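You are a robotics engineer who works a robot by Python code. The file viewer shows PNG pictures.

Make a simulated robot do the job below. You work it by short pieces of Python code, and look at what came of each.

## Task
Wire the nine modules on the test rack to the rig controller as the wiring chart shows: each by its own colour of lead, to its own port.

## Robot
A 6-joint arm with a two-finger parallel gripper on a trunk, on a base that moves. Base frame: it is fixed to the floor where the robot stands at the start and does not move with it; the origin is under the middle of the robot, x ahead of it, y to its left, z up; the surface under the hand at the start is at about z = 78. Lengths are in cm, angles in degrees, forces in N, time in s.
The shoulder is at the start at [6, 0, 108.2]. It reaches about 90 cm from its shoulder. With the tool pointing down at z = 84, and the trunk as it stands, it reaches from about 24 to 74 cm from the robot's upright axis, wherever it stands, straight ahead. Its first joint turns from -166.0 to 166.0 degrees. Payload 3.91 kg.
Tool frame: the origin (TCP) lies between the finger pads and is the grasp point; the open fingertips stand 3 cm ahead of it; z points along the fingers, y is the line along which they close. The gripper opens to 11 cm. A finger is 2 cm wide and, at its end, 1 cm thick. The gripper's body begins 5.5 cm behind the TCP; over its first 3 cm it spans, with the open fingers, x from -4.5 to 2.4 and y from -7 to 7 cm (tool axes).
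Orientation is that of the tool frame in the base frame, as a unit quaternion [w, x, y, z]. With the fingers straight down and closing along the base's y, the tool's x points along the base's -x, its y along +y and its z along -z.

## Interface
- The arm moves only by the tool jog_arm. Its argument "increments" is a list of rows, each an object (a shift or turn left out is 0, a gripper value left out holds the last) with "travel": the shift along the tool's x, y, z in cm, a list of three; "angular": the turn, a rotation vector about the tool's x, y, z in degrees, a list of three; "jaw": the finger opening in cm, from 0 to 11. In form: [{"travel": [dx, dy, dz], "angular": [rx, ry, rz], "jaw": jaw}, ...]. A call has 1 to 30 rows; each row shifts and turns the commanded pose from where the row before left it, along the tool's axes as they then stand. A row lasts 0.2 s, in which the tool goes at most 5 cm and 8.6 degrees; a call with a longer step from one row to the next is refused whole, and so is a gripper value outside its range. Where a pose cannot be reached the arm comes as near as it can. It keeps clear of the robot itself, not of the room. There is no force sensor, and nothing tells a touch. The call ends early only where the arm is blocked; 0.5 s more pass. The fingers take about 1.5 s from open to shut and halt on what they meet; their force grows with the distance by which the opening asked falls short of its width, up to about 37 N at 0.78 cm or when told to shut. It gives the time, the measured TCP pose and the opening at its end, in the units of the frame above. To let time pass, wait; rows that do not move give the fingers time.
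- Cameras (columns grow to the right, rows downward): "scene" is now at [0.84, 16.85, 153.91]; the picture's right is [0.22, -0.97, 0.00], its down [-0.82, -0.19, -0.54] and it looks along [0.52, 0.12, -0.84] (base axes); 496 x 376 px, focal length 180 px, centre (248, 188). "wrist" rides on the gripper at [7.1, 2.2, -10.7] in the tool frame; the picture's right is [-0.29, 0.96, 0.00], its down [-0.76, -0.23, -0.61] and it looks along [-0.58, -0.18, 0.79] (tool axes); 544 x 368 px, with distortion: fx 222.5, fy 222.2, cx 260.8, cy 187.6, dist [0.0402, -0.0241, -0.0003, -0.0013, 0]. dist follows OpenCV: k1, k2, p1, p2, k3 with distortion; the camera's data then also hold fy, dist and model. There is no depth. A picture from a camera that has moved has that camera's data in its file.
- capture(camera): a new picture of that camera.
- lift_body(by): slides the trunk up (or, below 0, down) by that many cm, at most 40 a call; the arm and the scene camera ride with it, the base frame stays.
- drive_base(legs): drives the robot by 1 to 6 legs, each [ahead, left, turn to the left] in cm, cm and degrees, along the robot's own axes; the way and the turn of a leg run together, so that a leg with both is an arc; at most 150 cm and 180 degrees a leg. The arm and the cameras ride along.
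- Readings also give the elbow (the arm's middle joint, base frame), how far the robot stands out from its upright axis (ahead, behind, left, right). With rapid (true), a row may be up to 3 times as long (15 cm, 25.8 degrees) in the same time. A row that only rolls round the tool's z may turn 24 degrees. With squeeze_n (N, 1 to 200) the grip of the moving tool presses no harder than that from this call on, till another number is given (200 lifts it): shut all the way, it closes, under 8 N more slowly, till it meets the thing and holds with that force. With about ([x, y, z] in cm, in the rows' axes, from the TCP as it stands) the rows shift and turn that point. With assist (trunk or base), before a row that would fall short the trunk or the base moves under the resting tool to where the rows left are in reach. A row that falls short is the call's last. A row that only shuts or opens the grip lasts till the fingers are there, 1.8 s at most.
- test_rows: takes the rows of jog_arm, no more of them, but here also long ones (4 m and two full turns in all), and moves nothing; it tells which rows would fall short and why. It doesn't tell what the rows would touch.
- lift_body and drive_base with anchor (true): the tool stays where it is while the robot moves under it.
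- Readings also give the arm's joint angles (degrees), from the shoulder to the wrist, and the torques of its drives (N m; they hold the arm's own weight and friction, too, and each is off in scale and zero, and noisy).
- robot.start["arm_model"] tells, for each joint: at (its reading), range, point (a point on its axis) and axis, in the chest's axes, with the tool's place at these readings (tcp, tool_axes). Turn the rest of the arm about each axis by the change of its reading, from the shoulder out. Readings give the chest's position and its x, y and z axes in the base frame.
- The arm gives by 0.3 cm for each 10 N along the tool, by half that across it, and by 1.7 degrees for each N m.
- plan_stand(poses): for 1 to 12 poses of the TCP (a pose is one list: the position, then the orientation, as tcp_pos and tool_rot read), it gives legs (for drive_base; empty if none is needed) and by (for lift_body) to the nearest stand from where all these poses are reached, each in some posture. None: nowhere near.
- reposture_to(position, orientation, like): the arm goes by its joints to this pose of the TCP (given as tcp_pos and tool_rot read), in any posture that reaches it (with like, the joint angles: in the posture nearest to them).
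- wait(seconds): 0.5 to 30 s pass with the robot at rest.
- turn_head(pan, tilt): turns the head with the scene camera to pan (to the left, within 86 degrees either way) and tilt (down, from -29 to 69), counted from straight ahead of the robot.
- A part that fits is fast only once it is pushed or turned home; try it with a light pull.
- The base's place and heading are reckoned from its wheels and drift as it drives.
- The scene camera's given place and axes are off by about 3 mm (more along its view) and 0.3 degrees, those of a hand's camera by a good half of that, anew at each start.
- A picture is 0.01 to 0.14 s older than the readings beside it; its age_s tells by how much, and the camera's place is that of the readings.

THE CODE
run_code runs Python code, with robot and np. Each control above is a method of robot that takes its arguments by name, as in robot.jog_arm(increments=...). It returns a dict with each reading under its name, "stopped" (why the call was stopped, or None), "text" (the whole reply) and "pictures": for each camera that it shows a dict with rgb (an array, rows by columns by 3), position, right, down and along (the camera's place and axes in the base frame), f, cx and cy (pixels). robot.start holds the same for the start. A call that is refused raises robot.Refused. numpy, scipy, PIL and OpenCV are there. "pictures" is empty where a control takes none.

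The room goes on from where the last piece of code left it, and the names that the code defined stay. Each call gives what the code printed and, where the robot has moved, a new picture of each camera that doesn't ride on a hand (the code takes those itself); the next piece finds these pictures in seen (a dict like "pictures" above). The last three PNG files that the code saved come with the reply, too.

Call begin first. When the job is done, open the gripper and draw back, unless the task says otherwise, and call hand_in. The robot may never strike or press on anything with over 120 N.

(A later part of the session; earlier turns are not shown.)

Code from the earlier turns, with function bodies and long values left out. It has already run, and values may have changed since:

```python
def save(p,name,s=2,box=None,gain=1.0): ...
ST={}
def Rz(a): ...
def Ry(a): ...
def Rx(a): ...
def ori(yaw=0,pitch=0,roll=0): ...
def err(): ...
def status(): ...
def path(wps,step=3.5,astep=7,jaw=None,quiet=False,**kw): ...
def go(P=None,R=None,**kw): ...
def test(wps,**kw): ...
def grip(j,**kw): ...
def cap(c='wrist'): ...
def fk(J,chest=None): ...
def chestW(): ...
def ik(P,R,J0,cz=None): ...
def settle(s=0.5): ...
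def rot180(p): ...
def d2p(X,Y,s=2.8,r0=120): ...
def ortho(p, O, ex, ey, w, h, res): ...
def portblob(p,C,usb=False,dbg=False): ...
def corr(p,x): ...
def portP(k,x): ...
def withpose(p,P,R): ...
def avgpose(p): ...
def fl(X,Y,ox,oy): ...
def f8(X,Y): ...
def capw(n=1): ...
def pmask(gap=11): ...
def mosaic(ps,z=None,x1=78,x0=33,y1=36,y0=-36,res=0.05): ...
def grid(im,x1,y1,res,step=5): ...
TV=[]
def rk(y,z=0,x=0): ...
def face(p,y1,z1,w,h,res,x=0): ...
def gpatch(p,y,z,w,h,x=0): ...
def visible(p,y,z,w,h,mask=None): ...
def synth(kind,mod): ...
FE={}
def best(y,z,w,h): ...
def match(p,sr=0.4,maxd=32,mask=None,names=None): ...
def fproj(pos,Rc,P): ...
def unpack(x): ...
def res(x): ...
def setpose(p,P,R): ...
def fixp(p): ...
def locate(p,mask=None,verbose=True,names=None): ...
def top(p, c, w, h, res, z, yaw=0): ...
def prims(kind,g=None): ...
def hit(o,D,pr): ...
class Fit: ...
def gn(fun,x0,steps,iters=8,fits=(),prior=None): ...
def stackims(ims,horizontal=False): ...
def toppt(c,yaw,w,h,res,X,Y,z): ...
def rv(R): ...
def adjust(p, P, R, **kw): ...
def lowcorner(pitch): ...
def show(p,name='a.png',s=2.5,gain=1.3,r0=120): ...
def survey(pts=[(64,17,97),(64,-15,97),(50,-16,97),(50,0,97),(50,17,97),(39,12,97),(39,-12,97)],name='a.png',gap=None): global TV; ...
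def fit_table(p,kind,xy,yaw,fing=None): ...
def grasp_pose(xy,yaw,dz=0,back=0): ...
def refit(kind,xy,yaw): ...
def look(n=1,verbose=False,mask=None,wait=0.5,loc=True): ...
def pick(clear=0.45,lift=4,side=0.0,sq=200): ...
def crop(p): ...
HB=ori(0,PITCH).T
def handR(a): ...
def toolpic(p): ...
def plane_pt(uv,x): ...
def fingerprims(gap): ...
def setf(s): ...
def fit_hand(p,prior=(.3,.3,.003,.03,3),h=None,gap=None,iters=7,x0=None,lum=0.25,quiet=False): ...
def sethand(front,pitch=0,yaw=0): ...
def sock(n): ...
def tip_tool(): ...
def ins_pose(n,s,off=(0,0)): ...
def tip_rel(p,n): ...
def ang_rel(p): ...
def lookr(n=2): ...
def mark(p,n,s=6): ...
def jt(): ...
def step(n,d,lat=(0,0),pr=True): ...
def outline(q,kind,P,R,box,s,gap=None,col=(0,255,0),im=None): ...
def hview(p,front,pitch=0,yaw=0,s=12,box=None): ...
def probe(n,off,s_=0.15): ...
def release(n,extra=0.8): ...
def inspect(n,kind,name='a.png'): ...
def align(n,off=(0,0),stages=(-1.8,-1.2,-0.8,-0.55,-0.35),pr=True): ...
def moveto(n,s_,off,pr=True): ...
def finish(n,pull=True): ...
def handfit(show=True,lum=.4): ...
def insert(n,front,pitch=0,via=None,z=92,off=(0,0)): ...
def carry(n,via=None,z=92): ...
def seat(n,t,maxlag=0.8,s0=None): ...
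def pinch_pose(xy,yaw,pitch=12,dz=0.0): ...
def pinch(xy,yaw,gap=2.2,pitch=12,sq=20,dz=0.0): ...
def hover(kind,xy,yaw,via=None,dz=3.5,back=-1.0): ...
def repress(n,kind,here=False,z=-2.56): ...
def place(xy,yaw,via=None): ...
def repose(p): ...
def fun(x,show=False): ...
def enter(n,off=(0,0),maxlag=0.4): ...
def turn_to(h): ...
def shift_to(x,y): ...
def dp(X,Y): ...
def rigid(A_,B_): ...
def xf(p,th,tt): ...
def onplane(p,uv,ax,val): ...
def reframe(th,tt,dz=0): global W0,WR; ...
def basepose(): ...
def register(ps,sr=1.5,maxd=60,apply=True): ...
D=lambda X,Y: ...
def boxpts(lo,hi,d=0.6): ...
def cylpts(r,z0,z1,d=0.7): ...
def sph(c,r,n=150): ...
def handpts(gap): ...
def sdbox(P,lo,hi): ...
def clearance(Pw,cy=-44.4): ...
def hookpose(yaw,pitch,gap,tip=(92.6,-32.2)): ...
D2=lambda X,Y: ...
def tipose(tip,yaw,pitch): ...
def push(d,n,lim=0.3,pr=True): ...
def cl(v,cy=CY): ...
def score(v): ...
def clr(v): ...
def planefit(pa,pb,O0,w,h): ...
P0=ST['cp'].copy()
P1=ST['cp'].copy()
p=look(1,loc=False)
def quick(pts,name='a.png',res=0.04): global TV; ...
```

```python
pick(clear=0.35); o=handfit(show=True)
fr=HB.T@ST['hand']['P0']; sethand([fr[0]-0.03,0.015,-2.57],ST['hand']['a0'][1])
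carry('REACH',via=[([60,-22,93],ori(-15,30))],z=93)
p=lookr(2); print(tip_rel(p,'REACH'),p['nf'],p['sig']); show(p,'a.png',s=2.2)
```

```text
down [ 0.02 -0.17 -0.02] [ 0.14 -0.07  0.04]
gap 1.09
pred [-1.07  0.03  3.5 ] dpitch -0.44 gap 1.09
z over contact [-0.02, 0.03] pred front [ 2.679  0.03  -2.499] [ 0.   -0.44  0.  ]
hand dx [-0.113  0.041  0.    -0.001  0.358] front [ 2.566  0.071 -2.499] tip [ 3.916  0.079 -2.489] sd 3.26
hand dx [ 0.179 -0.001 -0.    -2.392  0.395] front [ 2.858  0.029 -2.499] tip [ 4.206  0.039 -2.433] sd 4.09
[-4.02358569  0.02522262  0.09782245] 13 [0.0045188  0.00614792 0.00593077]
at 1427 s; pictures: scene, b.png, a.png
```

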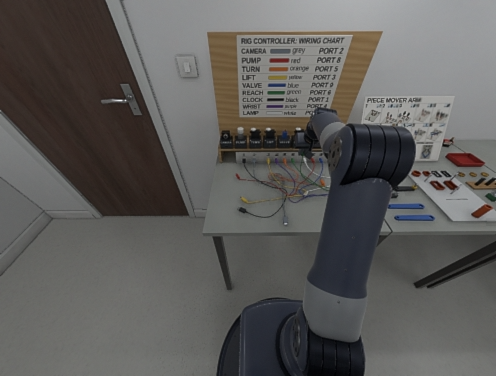

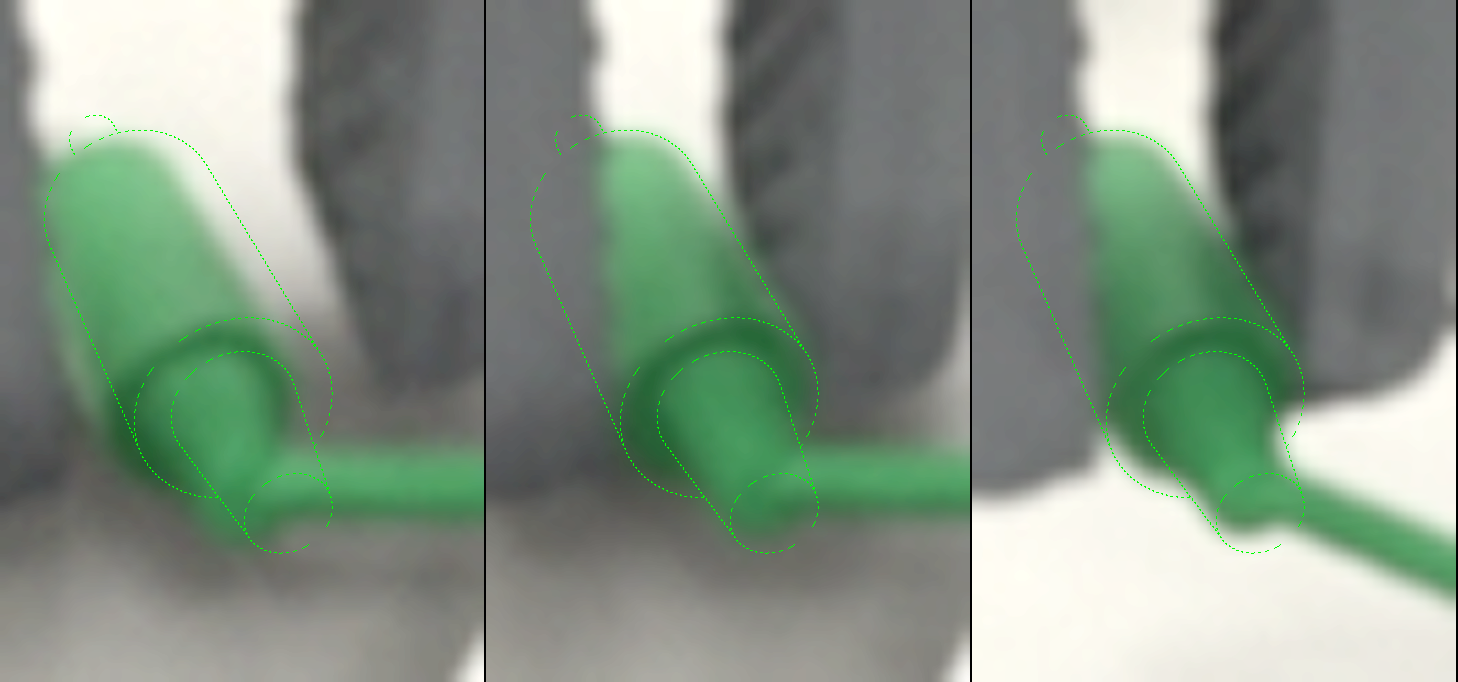

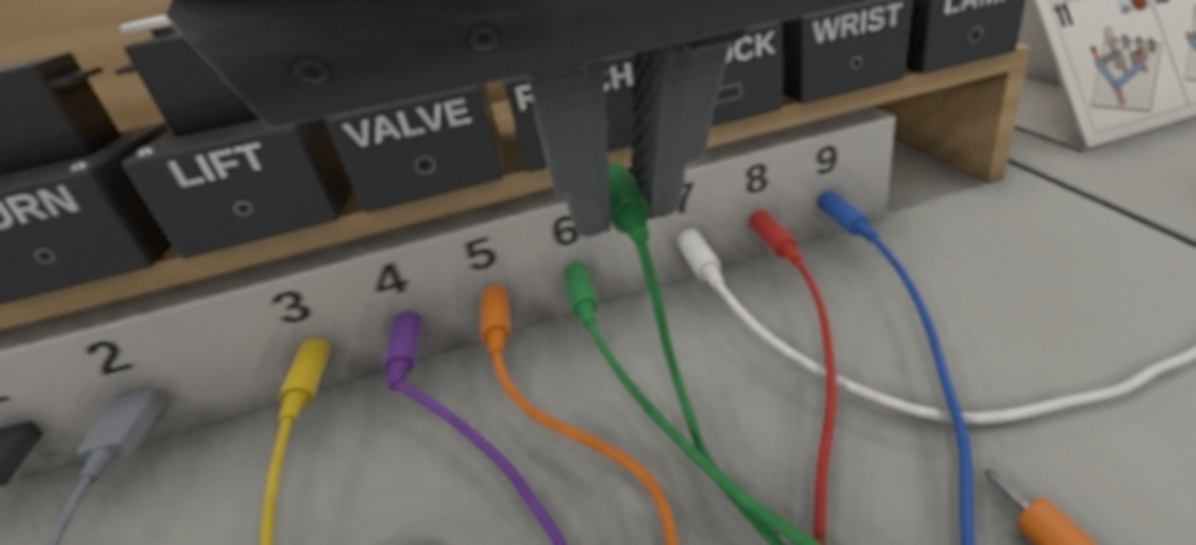

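```python
def ins2(n,off=(0,0)):
    pa=align(n,off); ST['pa']=pa
    ok,t=enter(n,off); print('entered',ok)
    if ok: t=seat(n,t)
    fr,pt=ST['fp']
    save(stackims([hview(q,fr,pt,s=10,box=(230,122,280,186)) for q in (ST['pk'][2],pa,ST['last'])],True),'b.png',1); show(ST['last'],s=2.2)
    return ok,t
ST['fp']=([fr[0]-0.03,0.015,-2.57],ST['hand']['a0'][1])
ok,t=ins2('REACH')
```

```text
tip [-0.337  0.037 -0.009] ang [-0.33 -0.11 -0.04] nf 21 [0.003 0.004 0.003] scatter [0.014 0.021 0.006]
0.05 tip [0.044 0.016 0.004] lag [ 0.01 -0.02 -0.  ] ang [-0.36 -0.11 -0.1 ] dJ [0.18 0.13] nf 24 gap 1.09
0.21 tip [0.12  0.011 0.004] lag [ 0.09 -0.01 -0.  ] ang [-0.28 -0.02  0.05] dJ [-0.14 -0.35] nf 24 gap 1.09
0.37 tip [0.228 0.012 0.002] lag [ 0.14 -0.01 -0.  ] ang [-0.32 -0.05 -0.04] dJ [-0.01 -0.45] nf 24 gap 1.09
0.53 tip [0.445 0.012 0.004] lag [ 0.08 -0.01 -0.  ] ang [-0.34 -0.02 -0.07] dJ [ 0.03 -0.41] nf 24 gap 1.09
entered True
0.8 tip [0.593 0.013 0.007] lag [ 0.2 -0.  -0. ] ang [-0.33  0.06 -0.07] dJ [ 0.11 -0.75] nf 24 gap 1.09
1.0 tip [0.667 0.013 0.007] lag [ 0.33 -0.   -0.  ] ang [-0.32  0.17 -0.07] dJ [ 0.18 -1.13] nf 24 gap 1.09
1.2 tip [0.775 0.011 0.008] lag [ 0.42  0.   -0.  ] ang [-0.31  0.37 -0.05] dJ [ 0.2  -1.79] nf 24 gap 1.09
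1.4 tip [1.101 0.011 0.007] lag [ 0.29  0.   -0.  ] ang [-0.32  0.29 -0.05] dJ [ 0.12 -1.57] nf 25 gap 1.09
1.6 tip [1.206 0.009 0.005] lag [0.39 0.   0.  ] ang [-0.31  0.37 -0.04] dJ [ 0.17 -1.66] nf 25 gap 1.09
1.8 tip [1.208 0.009 0.002] lag [0.59 0.   0.  ] ang [-0.29  0.71 -0.  ] dJ [ 0.27 -3.19] nf 25 gap 1.09
depth 1.21 of 1.35
at 1443 s; pictures: scene, b.png, a.png
```

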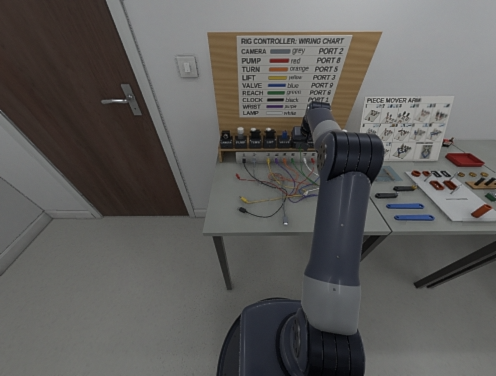

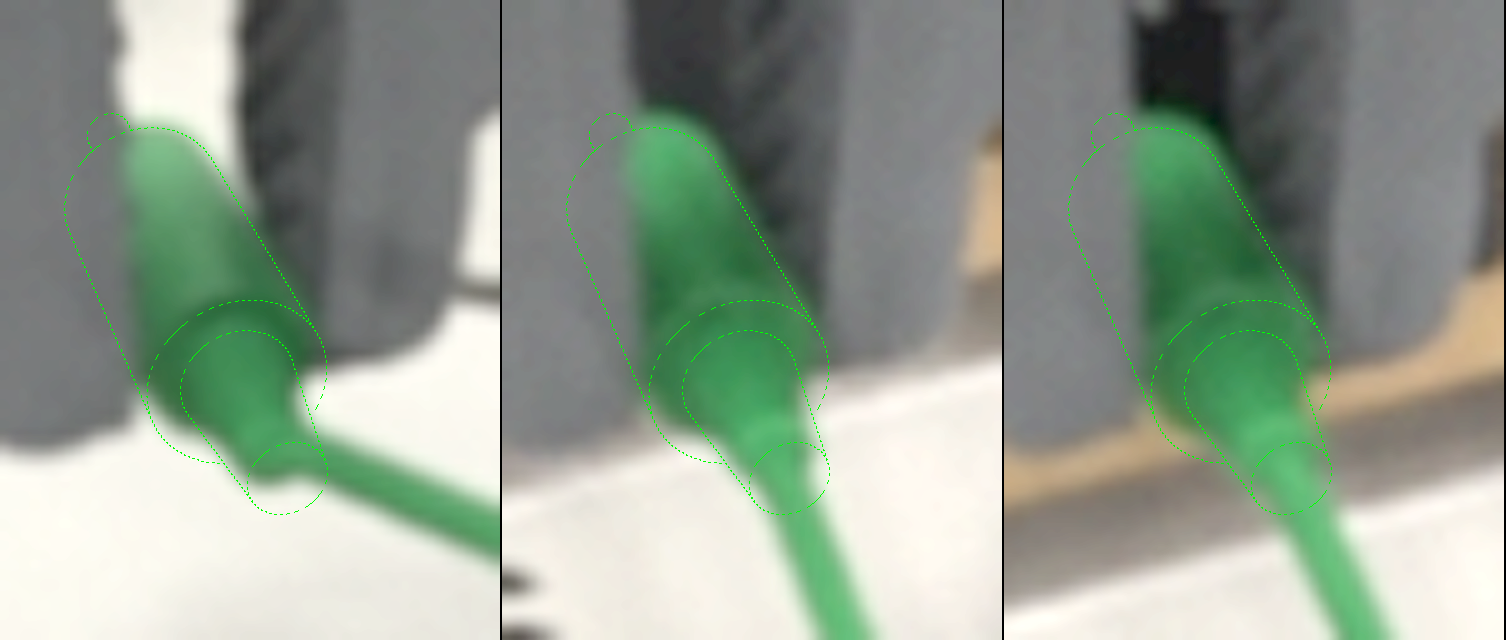

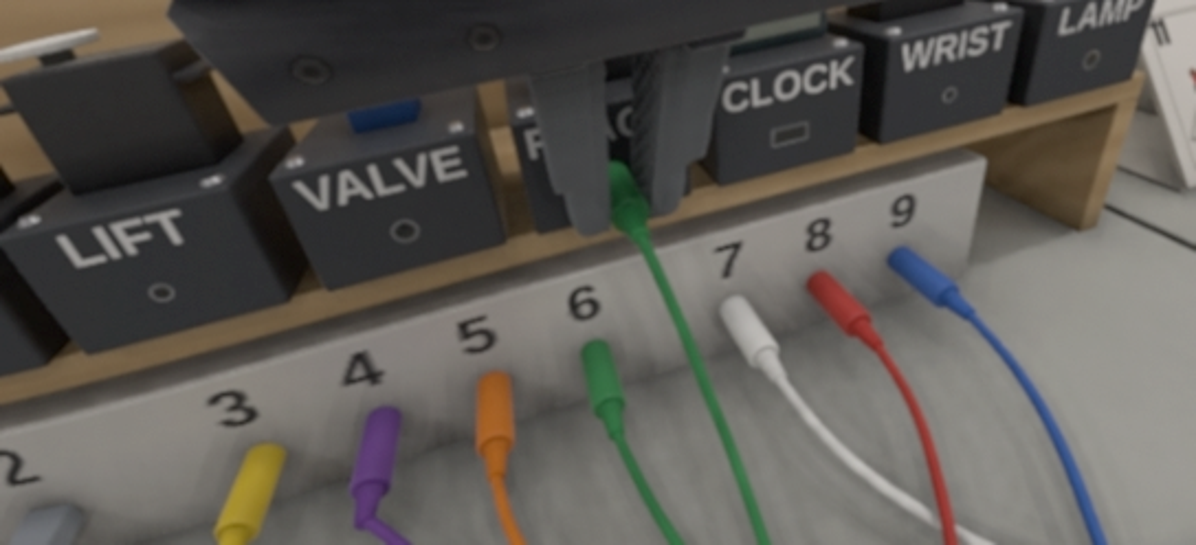

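```python
finish('REACH'); inspect('REACH','jack','b.png')
quick([(62,-22,98),(52,-20,97),(50,-2,97),(58,12,98)])
```

```text
1.09 tip [1.207 0.008 0.008] lag [-0.12  0.   -0.  ] ang [-0.36 -0.3  -0.09] dJ [0.01 0.78] nf 25 gap 1.09
1.56 tip [1.21  0.009 0.004] lag [0.35 0.   0.  ] ang [-0.34  0.19 -0.06] dJ [ 0.27 -1.6 ] nf 25 gap 1.09
1.23 tip [1.21  0.008 0.005] lag [ 0.02  0.   -0.  ] ang [-0.36 -0.18 -0.08] dJ [ 0.1  -0.08] nf 25 gap 1.09
at 1459 s; pictures: scene, b.png, a.png
```

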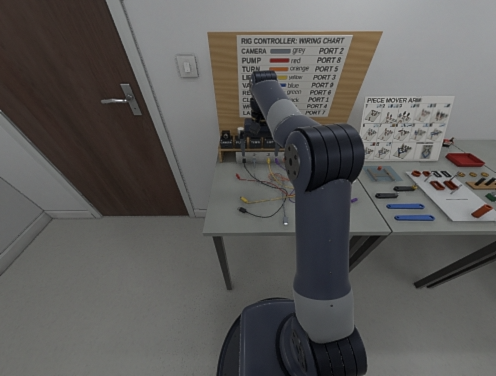

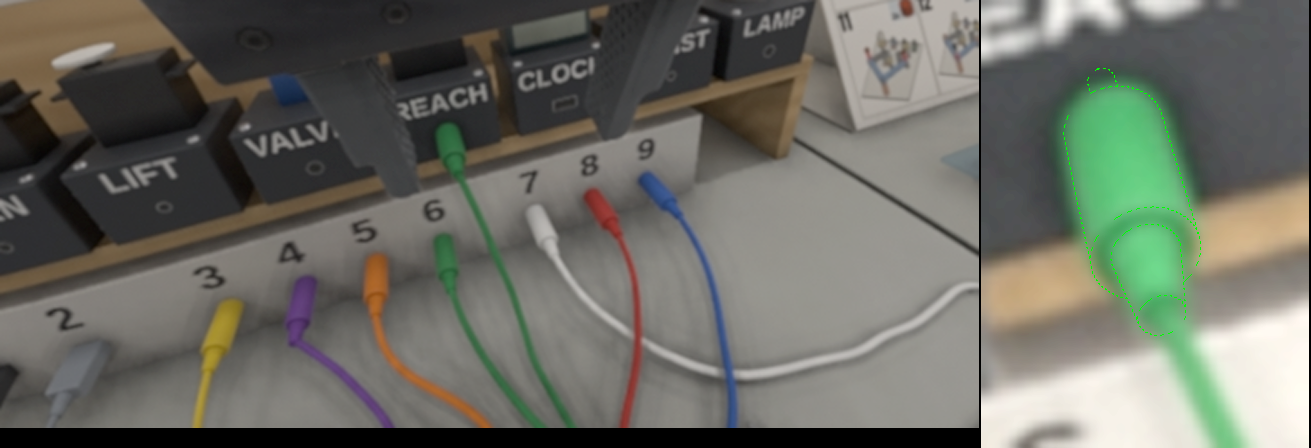

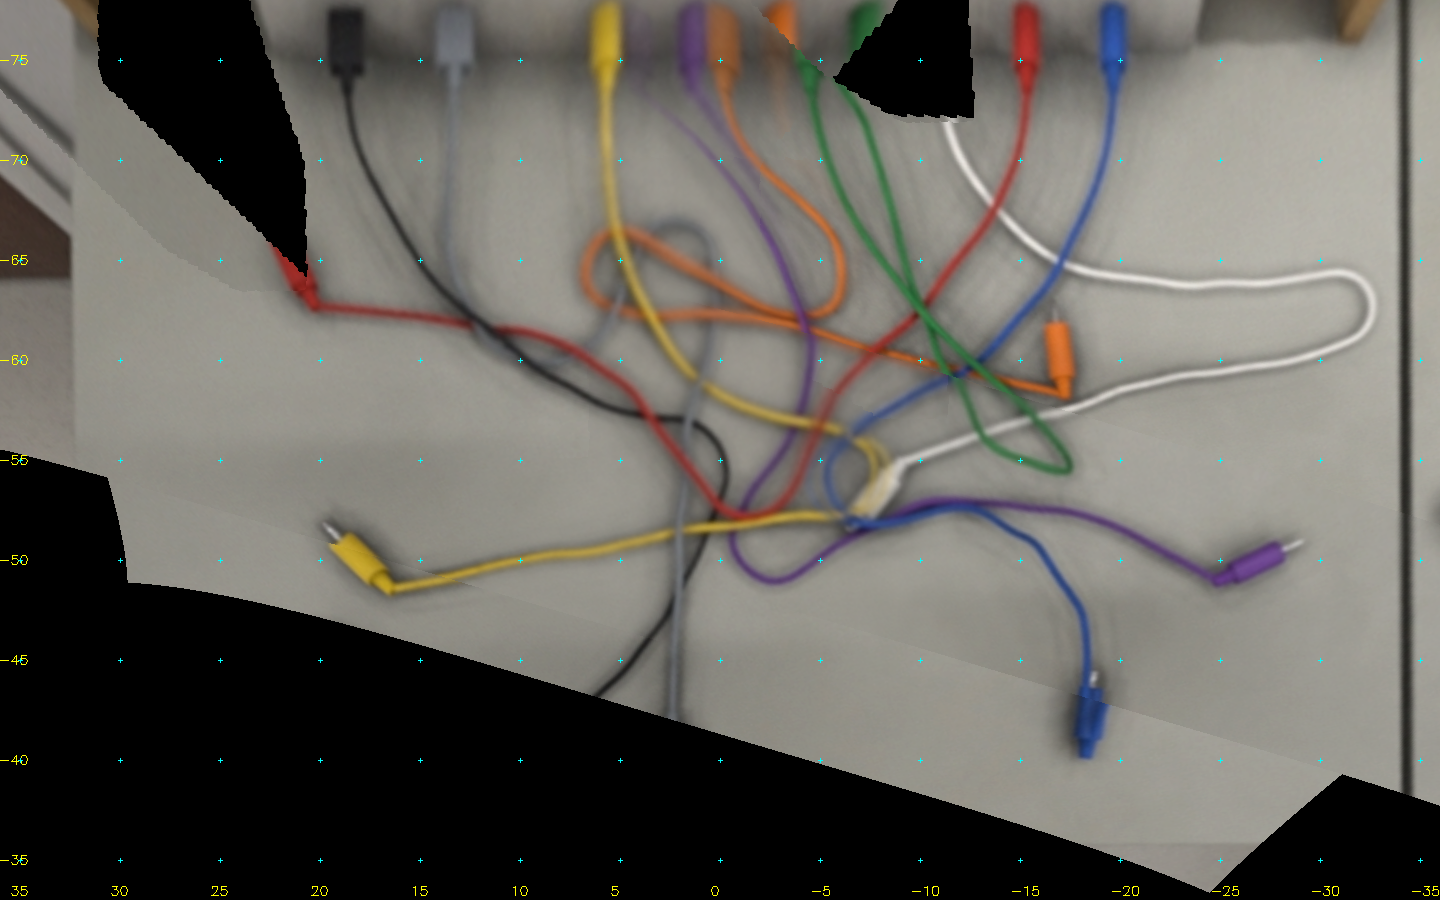

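```python
x=hover('jack',(61.8,-16.8),5,via=[([54,-16,97],ori(5,25))])
```

```text
few features 0
plug [ 61.51 -16.66   6.16] sd 8.9 J [22.2, 35.4, 0.0, 77.6, 20.2, 41.9, -39.7]
at 1464 s; pictures: scene, a.png
```

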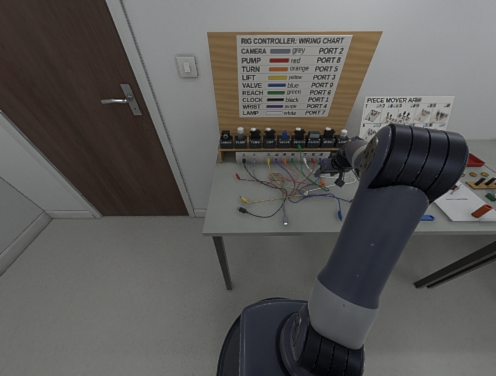

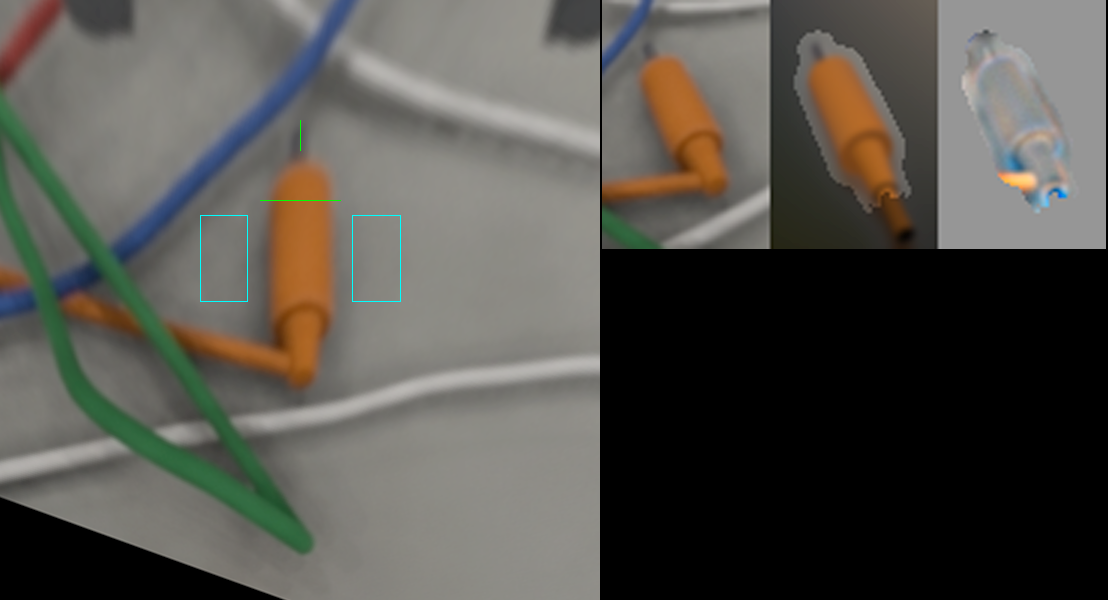

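```python
pick(clear=0.3); o=handfit(show=True)
path([([53,-18,86],ori(0,30)),([48,-12,88],None),([49,-2,91],None)],step=1.2,quiet=True)
p=look(2,loc=False); s=cap('scene'); print(ST['gap'])
save(p['rgb'][::-1,::-1],'a.png',2,gain=1.3)
```

```text
down [ 0.01 -0.15 -0.06] [ 0.28 -0.1   0.14]
gap 1.09
pred [-1.04  0.03  3.51] dpitch -0.1 gap 1.09
z over contact [-0.06, -0.01] pred front [ 2.659  0.03  -2.516] [ 0.  -0.1  0. ]
hand dx [-0.252 -0.04   0.001 -0.005 -1.557] front [ 2.407 -0.01  -2.516] tip [ 3.756 -0.047 -2.513] sd 3.94
hand dx [-0.063  0.017  0.    -0.724  0.268] front [ 2.596  0.047 -2.516] tip [ 3.946  0.054 -2.497] sd 5.31
1.09
at 1480 s; pictures: scene, b.png, a.png
```

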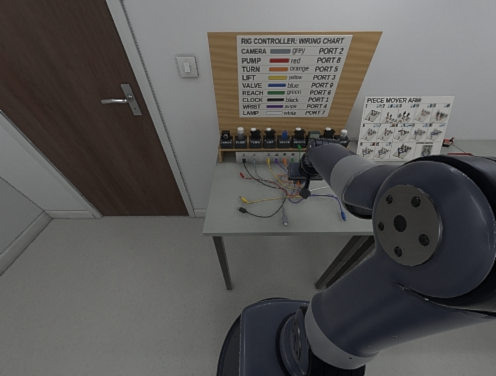

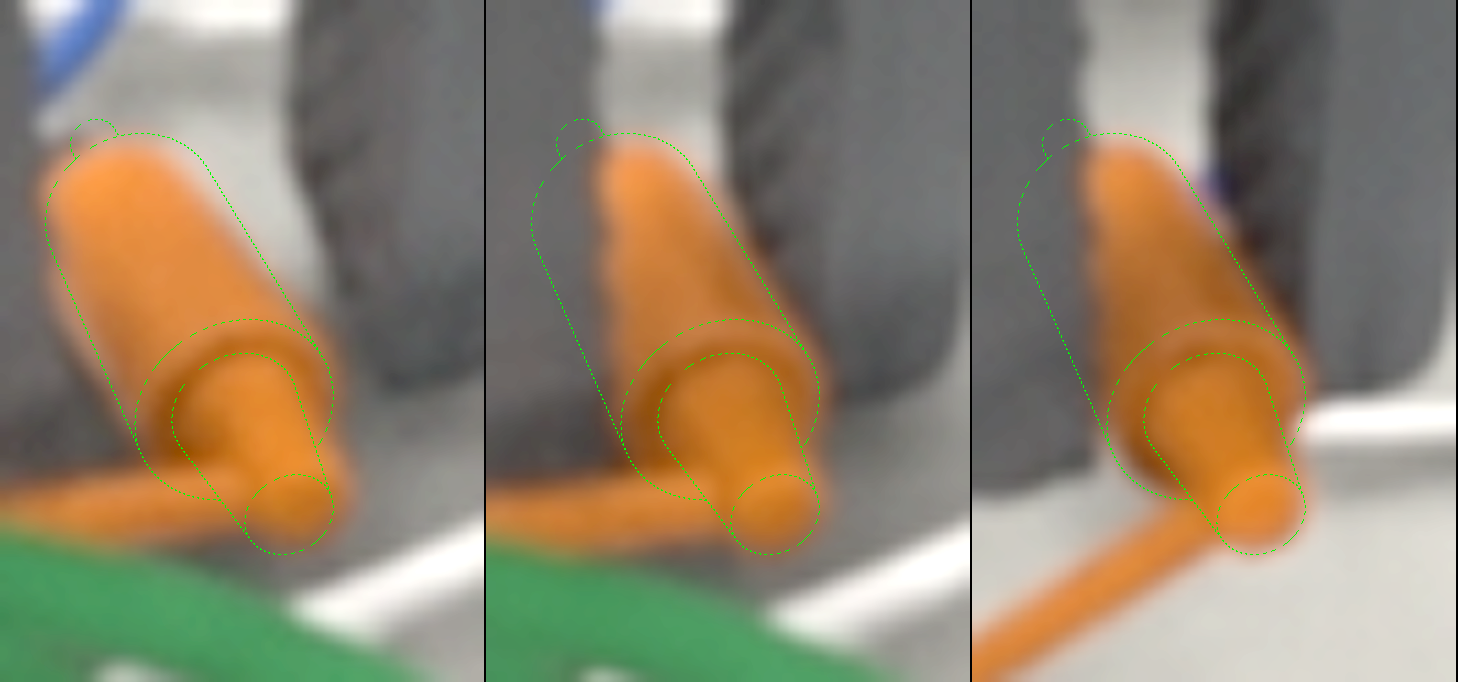

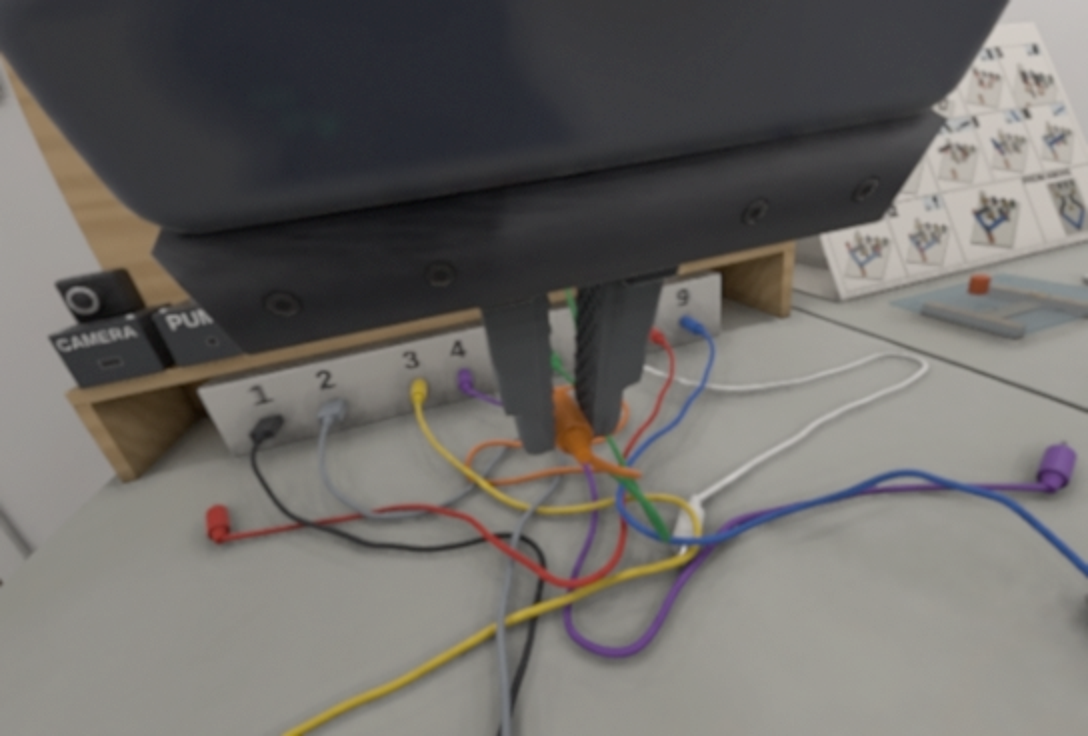

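```python
fr=HB.T@ST['hand']['P0']; ST['fp']=([fr[0]-0.03,0.015,-2.57],ST['hand']['a0'][1]); sethand(*ST['fp'])
P,R=ins_pose('TURN',-4)
path([([55,8,92],R),(P,R)],step=1.0,quiet=True)
p=lookr(2); print(tip_rel(p,'TURN'),p['nf'],p['sig'],ST['gap']); show(p,'a.png',s=2.2)
s=cap('scene'); save(s['rgb'][120:240,200:370],'b.png',5,gain=1.3)
```

```text
[-4.07121728 -0.00793779 -0.17653049] 8 [0.00579729 0.00791911 0.0058616 ] 1.09
at 1486 s; pictures: scene, a.png, b.png
```

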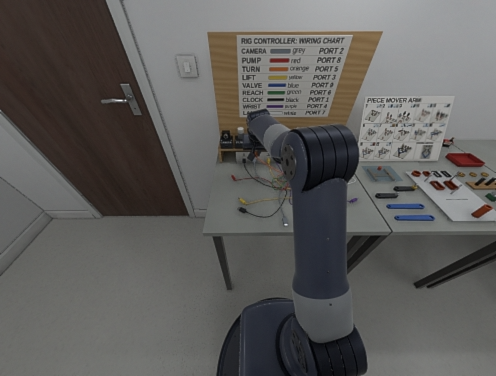

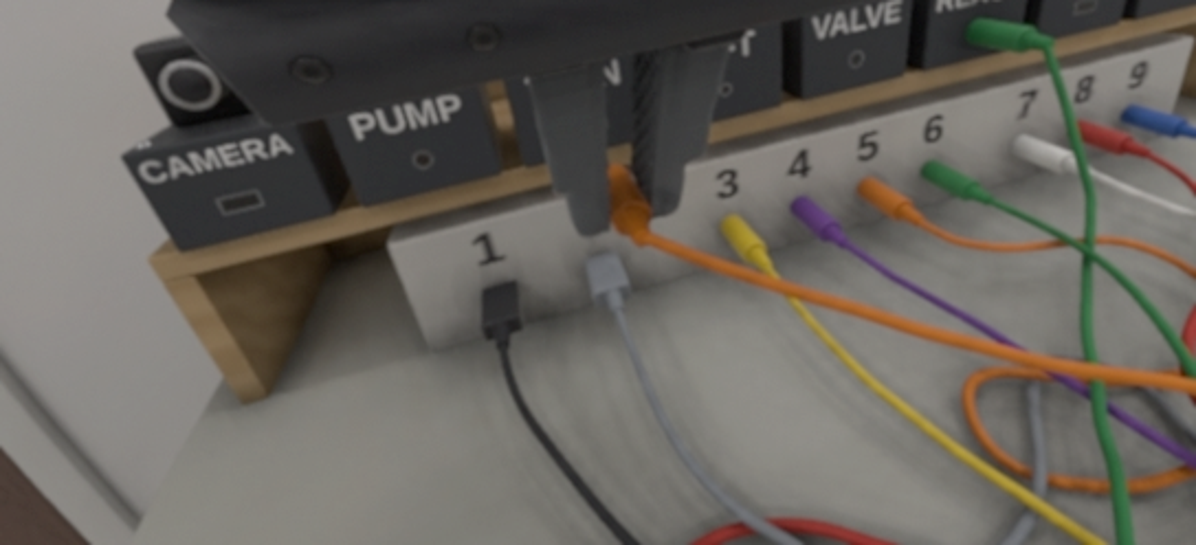

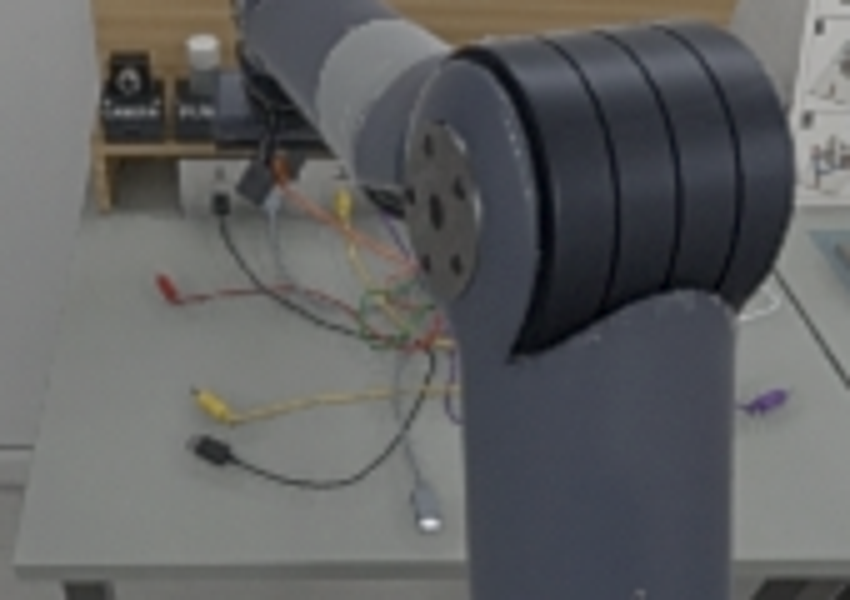

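```python
ok,t=ins2('TURN')
```

```text
tip [-0.327 -0.026  0.045] ang [-0.04  0.01  0.07] nf 20 [0.003 0.004 0.003] scatter [0.02  0.015 0.03 ]
0.05 tip [ 0.018 -0.006  0.023] lag [ 0.03  0.01 -0.02] ang [-0.04  0.03  0.07] dJ [0.02 0.01] nf 22 gap 1.09
0.21 tip [ 0.236 -0.004 -0.003] lag [-0.03  0.    0.  ] ang [0.03 0.13 0.19] dJ [-0.34 -0.16] nf 22 gap 1.09
0.37 tip [ 0.362 -0.002 -0.005] lag [0.01 0.   0.  ] ang [0.02 0.15 0.18] dJ [-0.31 -0.38] nf 23 gap 1.09
entered True
0.71 tip [ 0.691 -0.003  0.001] lag [ 0.02  0.   -0.01] ang [0.02 0.27 0.15] dJ [-0.32 -0.61] nf 23 gap 1.09
0.91 tip [ 0.803 -0.001 -0.001] lag [ 0.11 -0.   -0.  ] ang [0.02 0.34 0.14] dJ [-0.38 -0.98] nf 23 gap 1.09
1.11 tip [ 0.902 -0.001 -0.001] lag [ 0.21 -0.    0.  ] ang [0.01 0.54 0.12] dJ [-0.44 -1.6 ] nf 23 gap 1.09
1.31 tip [ 1.119 -0.002 -0.   ] lag [ 0.19  0.   -0.  ] ang [0.02 0.51 0.12] dJ [-0.53 -1.59] nf 23 gap 1.09
1.51 tip [ 1.278  0.    -0.002] lag [ 0.23 -0.    0.  ] ang [0.01 0.5  0.11] dJ [-0.5  -1.52] nf 23 gap 1.09
1.71 tip [ 1.381 -0.    -0.004] lag [ 0.33 -0.    0.  ] ang [0.01 0.71 0.08] dJ [-0.58 -2.09] nf 23 gap 1.09
1.91 tip [ 1.384 -0.    -0.006] lag [ 0.53 -0.    0.  ] ang [-0.08  0.8  -0.04] dJ [-0.42 -2.83] nf 22 gap 1.09
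depth 1.38 of 1.35
at 1503 s; pictures: scene, b.png, a.png
```

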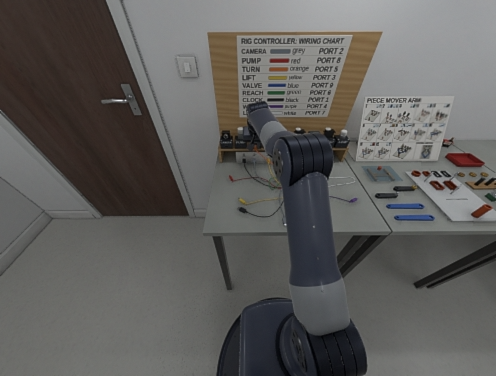

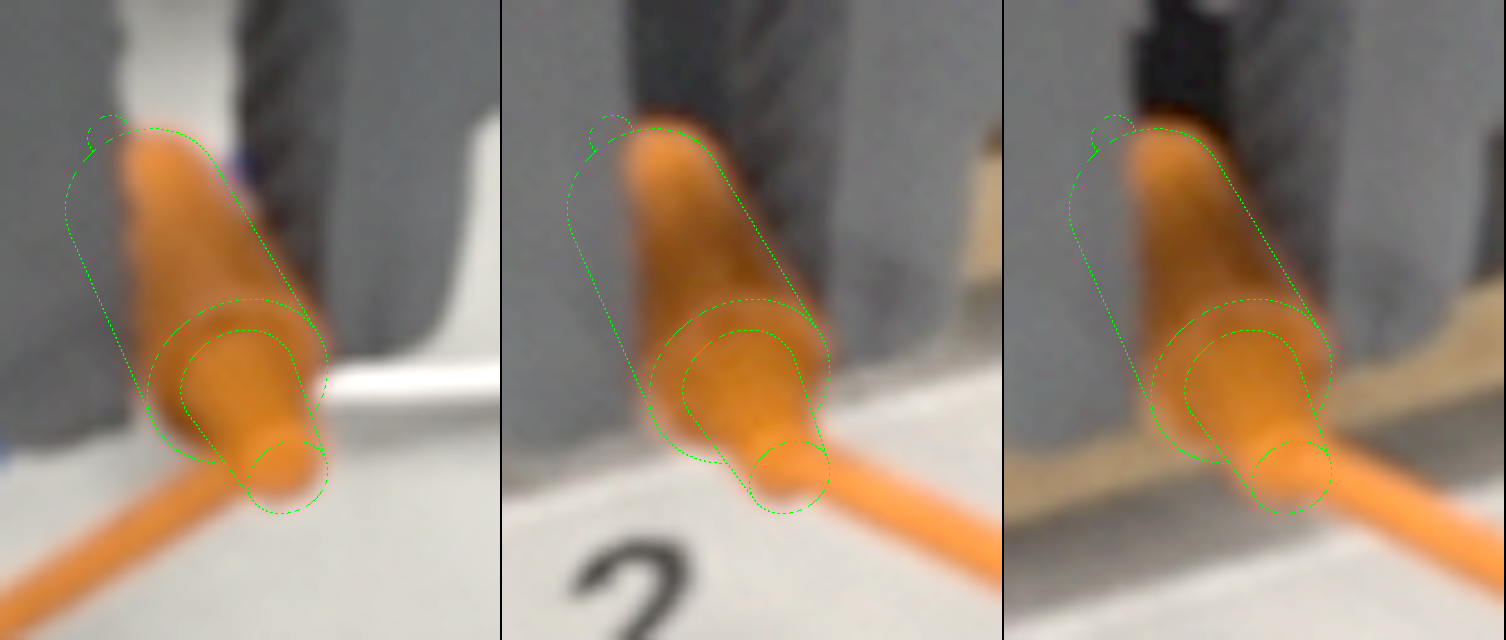

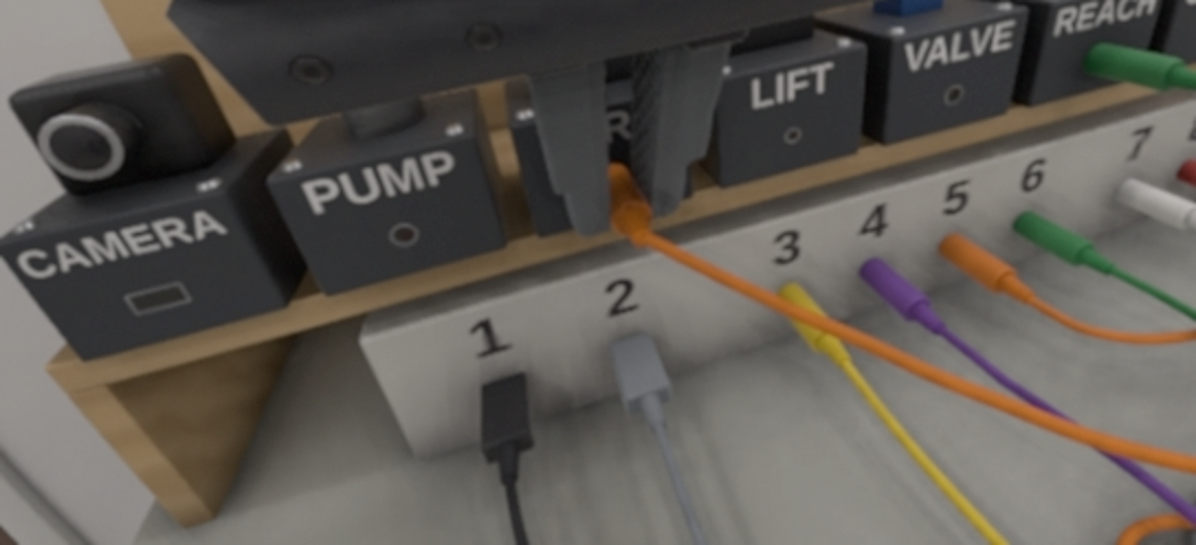

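```python
finish('TURN'); inspect('TURN','jack','b.png')
ALL=[(61,19,98),(60,0,98),(61,-22,98),(48,-20,97),(48,0,97),(46,17,97)]
quick(ALL)
```

```text
1.26 tip [1.385 0.001 0.001] lag [-0.12 -0.   -0.01] ang [-0.1   0.06 -0.02] dJ [ 0.17 -0.21] nf 22 gap 1.09
1.73 tip [ 1.384  0.002 -0.005] lag [ 0.35 -0.    0.  ] ang [ 0.15  0.77 -0.21] dJ [ 0.09 -2.37] nf 23 gap 1.09
1.4 tip [ 1.384  0.003 -0.002] lag [ 0.02 -0.   -0.  ] ang [ 0.28  0.48 -0.1 ] dJ [ 0.02 -0.74] nf 23 gap 1.09
at 1525 s; pictures: scene, b.png, a.png
```

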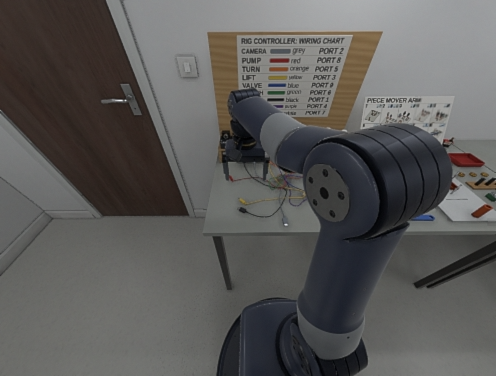

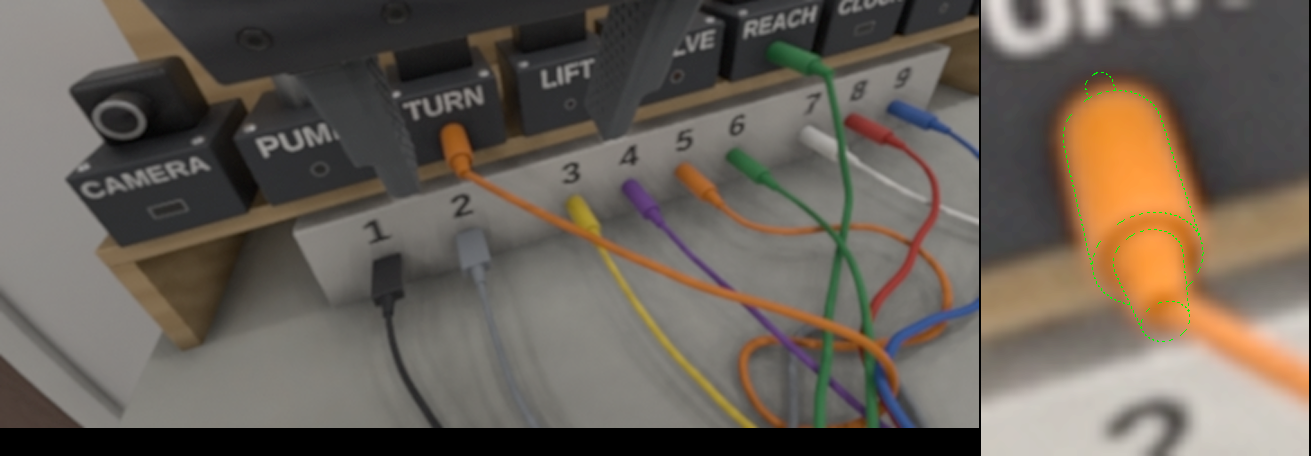

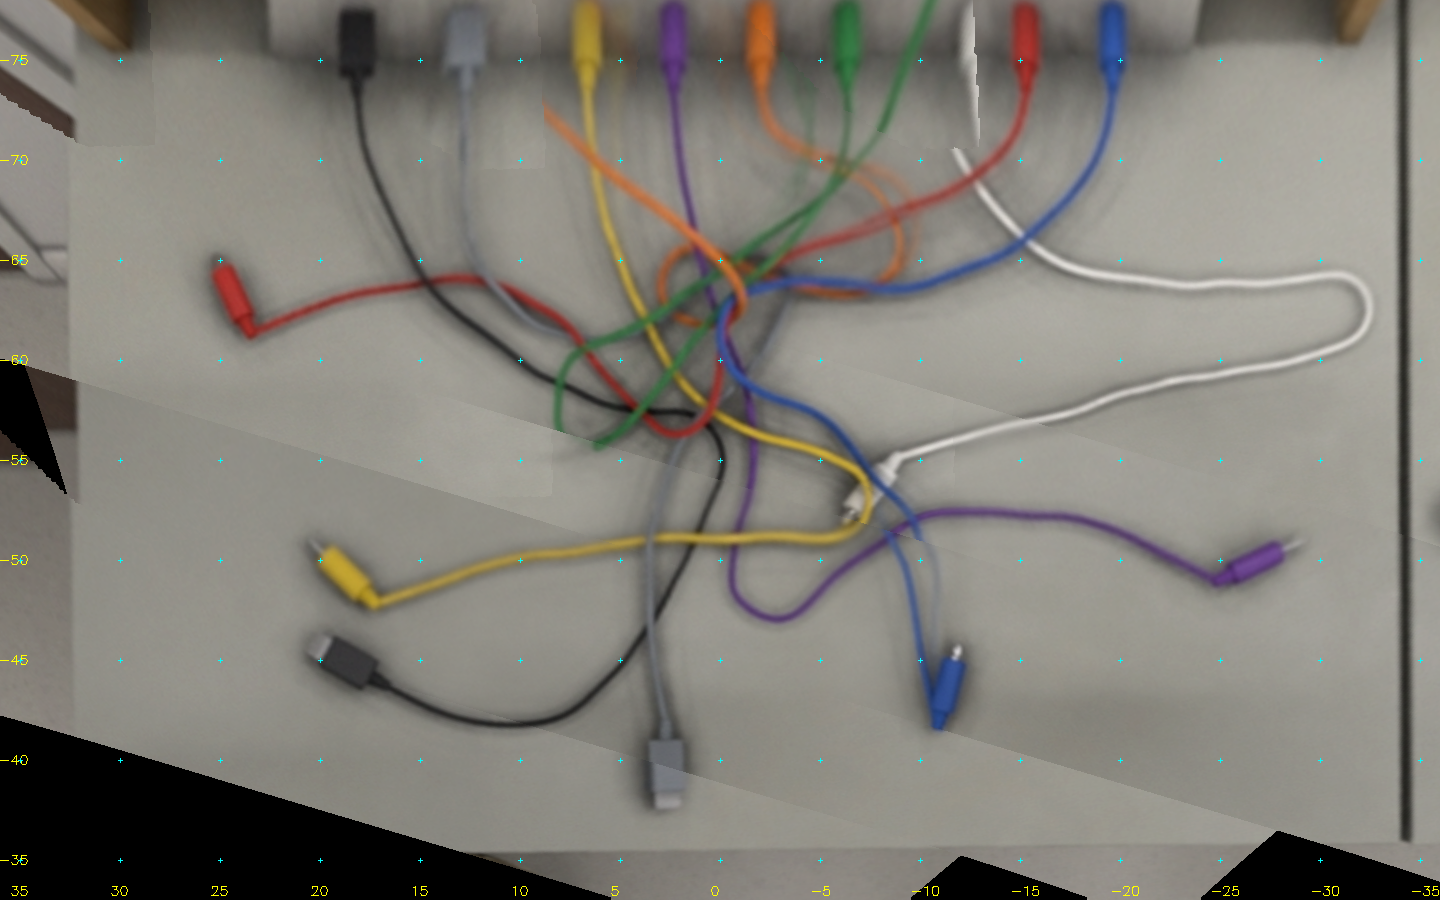

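```python
x=hover('dc',(64.5,24.9),22,via=[([55,21,95],ori(15,25))])
```

```text
plug [64.28 24.76 24.92] sd 5.7 J [-22.3, 40.5, 0.0, 68.8, 0.3, 40.9, -0.2]
at 1530 s; pictures: scene, a.png
```

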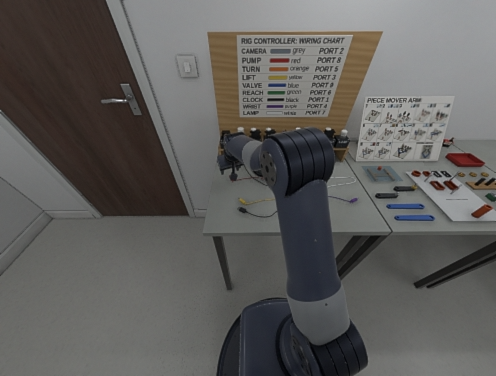

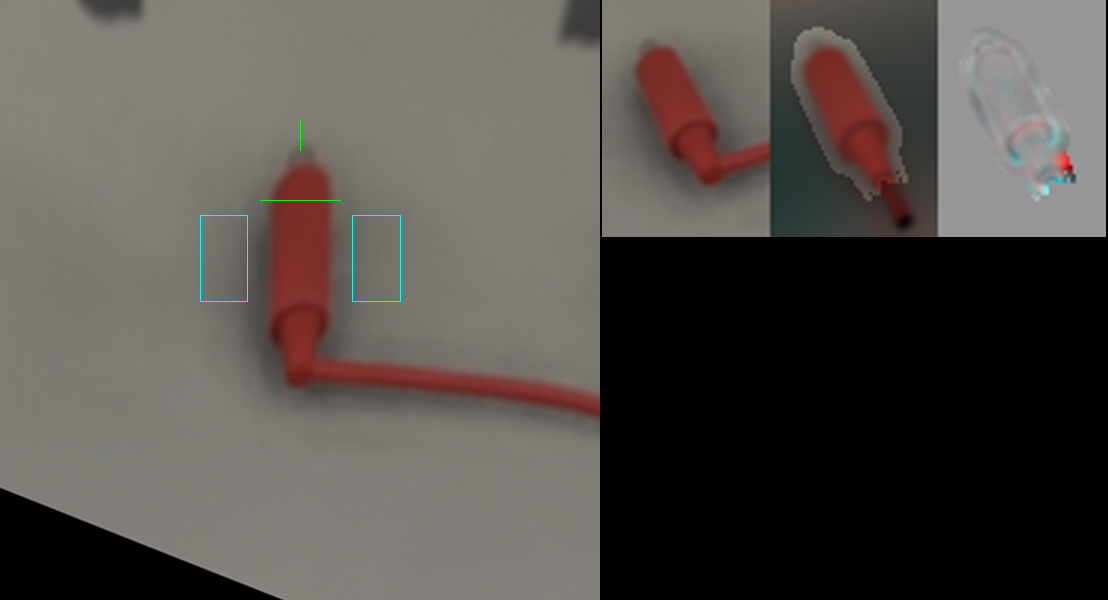

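```python
def front(n,via,usb=False,dx=-0.03):
    fr=HB.T@ST['hand']['P0']; ST['fp']=([fr[0]+dx,0.0 if usb else 0.015,-2.72 if usb else -2.57],ST['hand']['a0'][1]); sethand(*ST['fp'])
    P,R=ins_pose(n,-4)
    path(via+[(P,R)],step=1.0,quiet=True)
    p=lookr(2); print(tip_rel(p,n).round(2),p['nf'],p['sig'].round(3),ST['gap']); show(p,'a.png',s=2.2); return p
pick(clear=0.35); o=handfit(show=True)
p=front('PUMP',[([62,21,89],ori(5,30))])
```

```text
down [-0.05  0.01 -0.06] [-0.12  0.01  0.29]
gap 1.1
pred [-1.1   0.03  3.55] dpitch 0.12 gap 1.1
z over contact [-0.06, 0.05] pred front [ 2.732  0.03  -2.525] [0.   0.12 0.  ]
hand dx [-0.06   0.015 -0.    -0.002  0.293] front [ 2.672  0.045 -2.526] tip [ 3.592  0.049 -2.527] sd 3.77
hand dx [ 0.073 -0.016 -0.    -0.841 -0.148] front [ 2.805  0.014 -2.526] tip [ 3.725  0.012 -2.514] sd 4.39
[-4.1  -0.1  -0.08] 4 [0.011 0.009 0.008] 1.1
at 1542 s; pictures: scene, b.png, a.png
```

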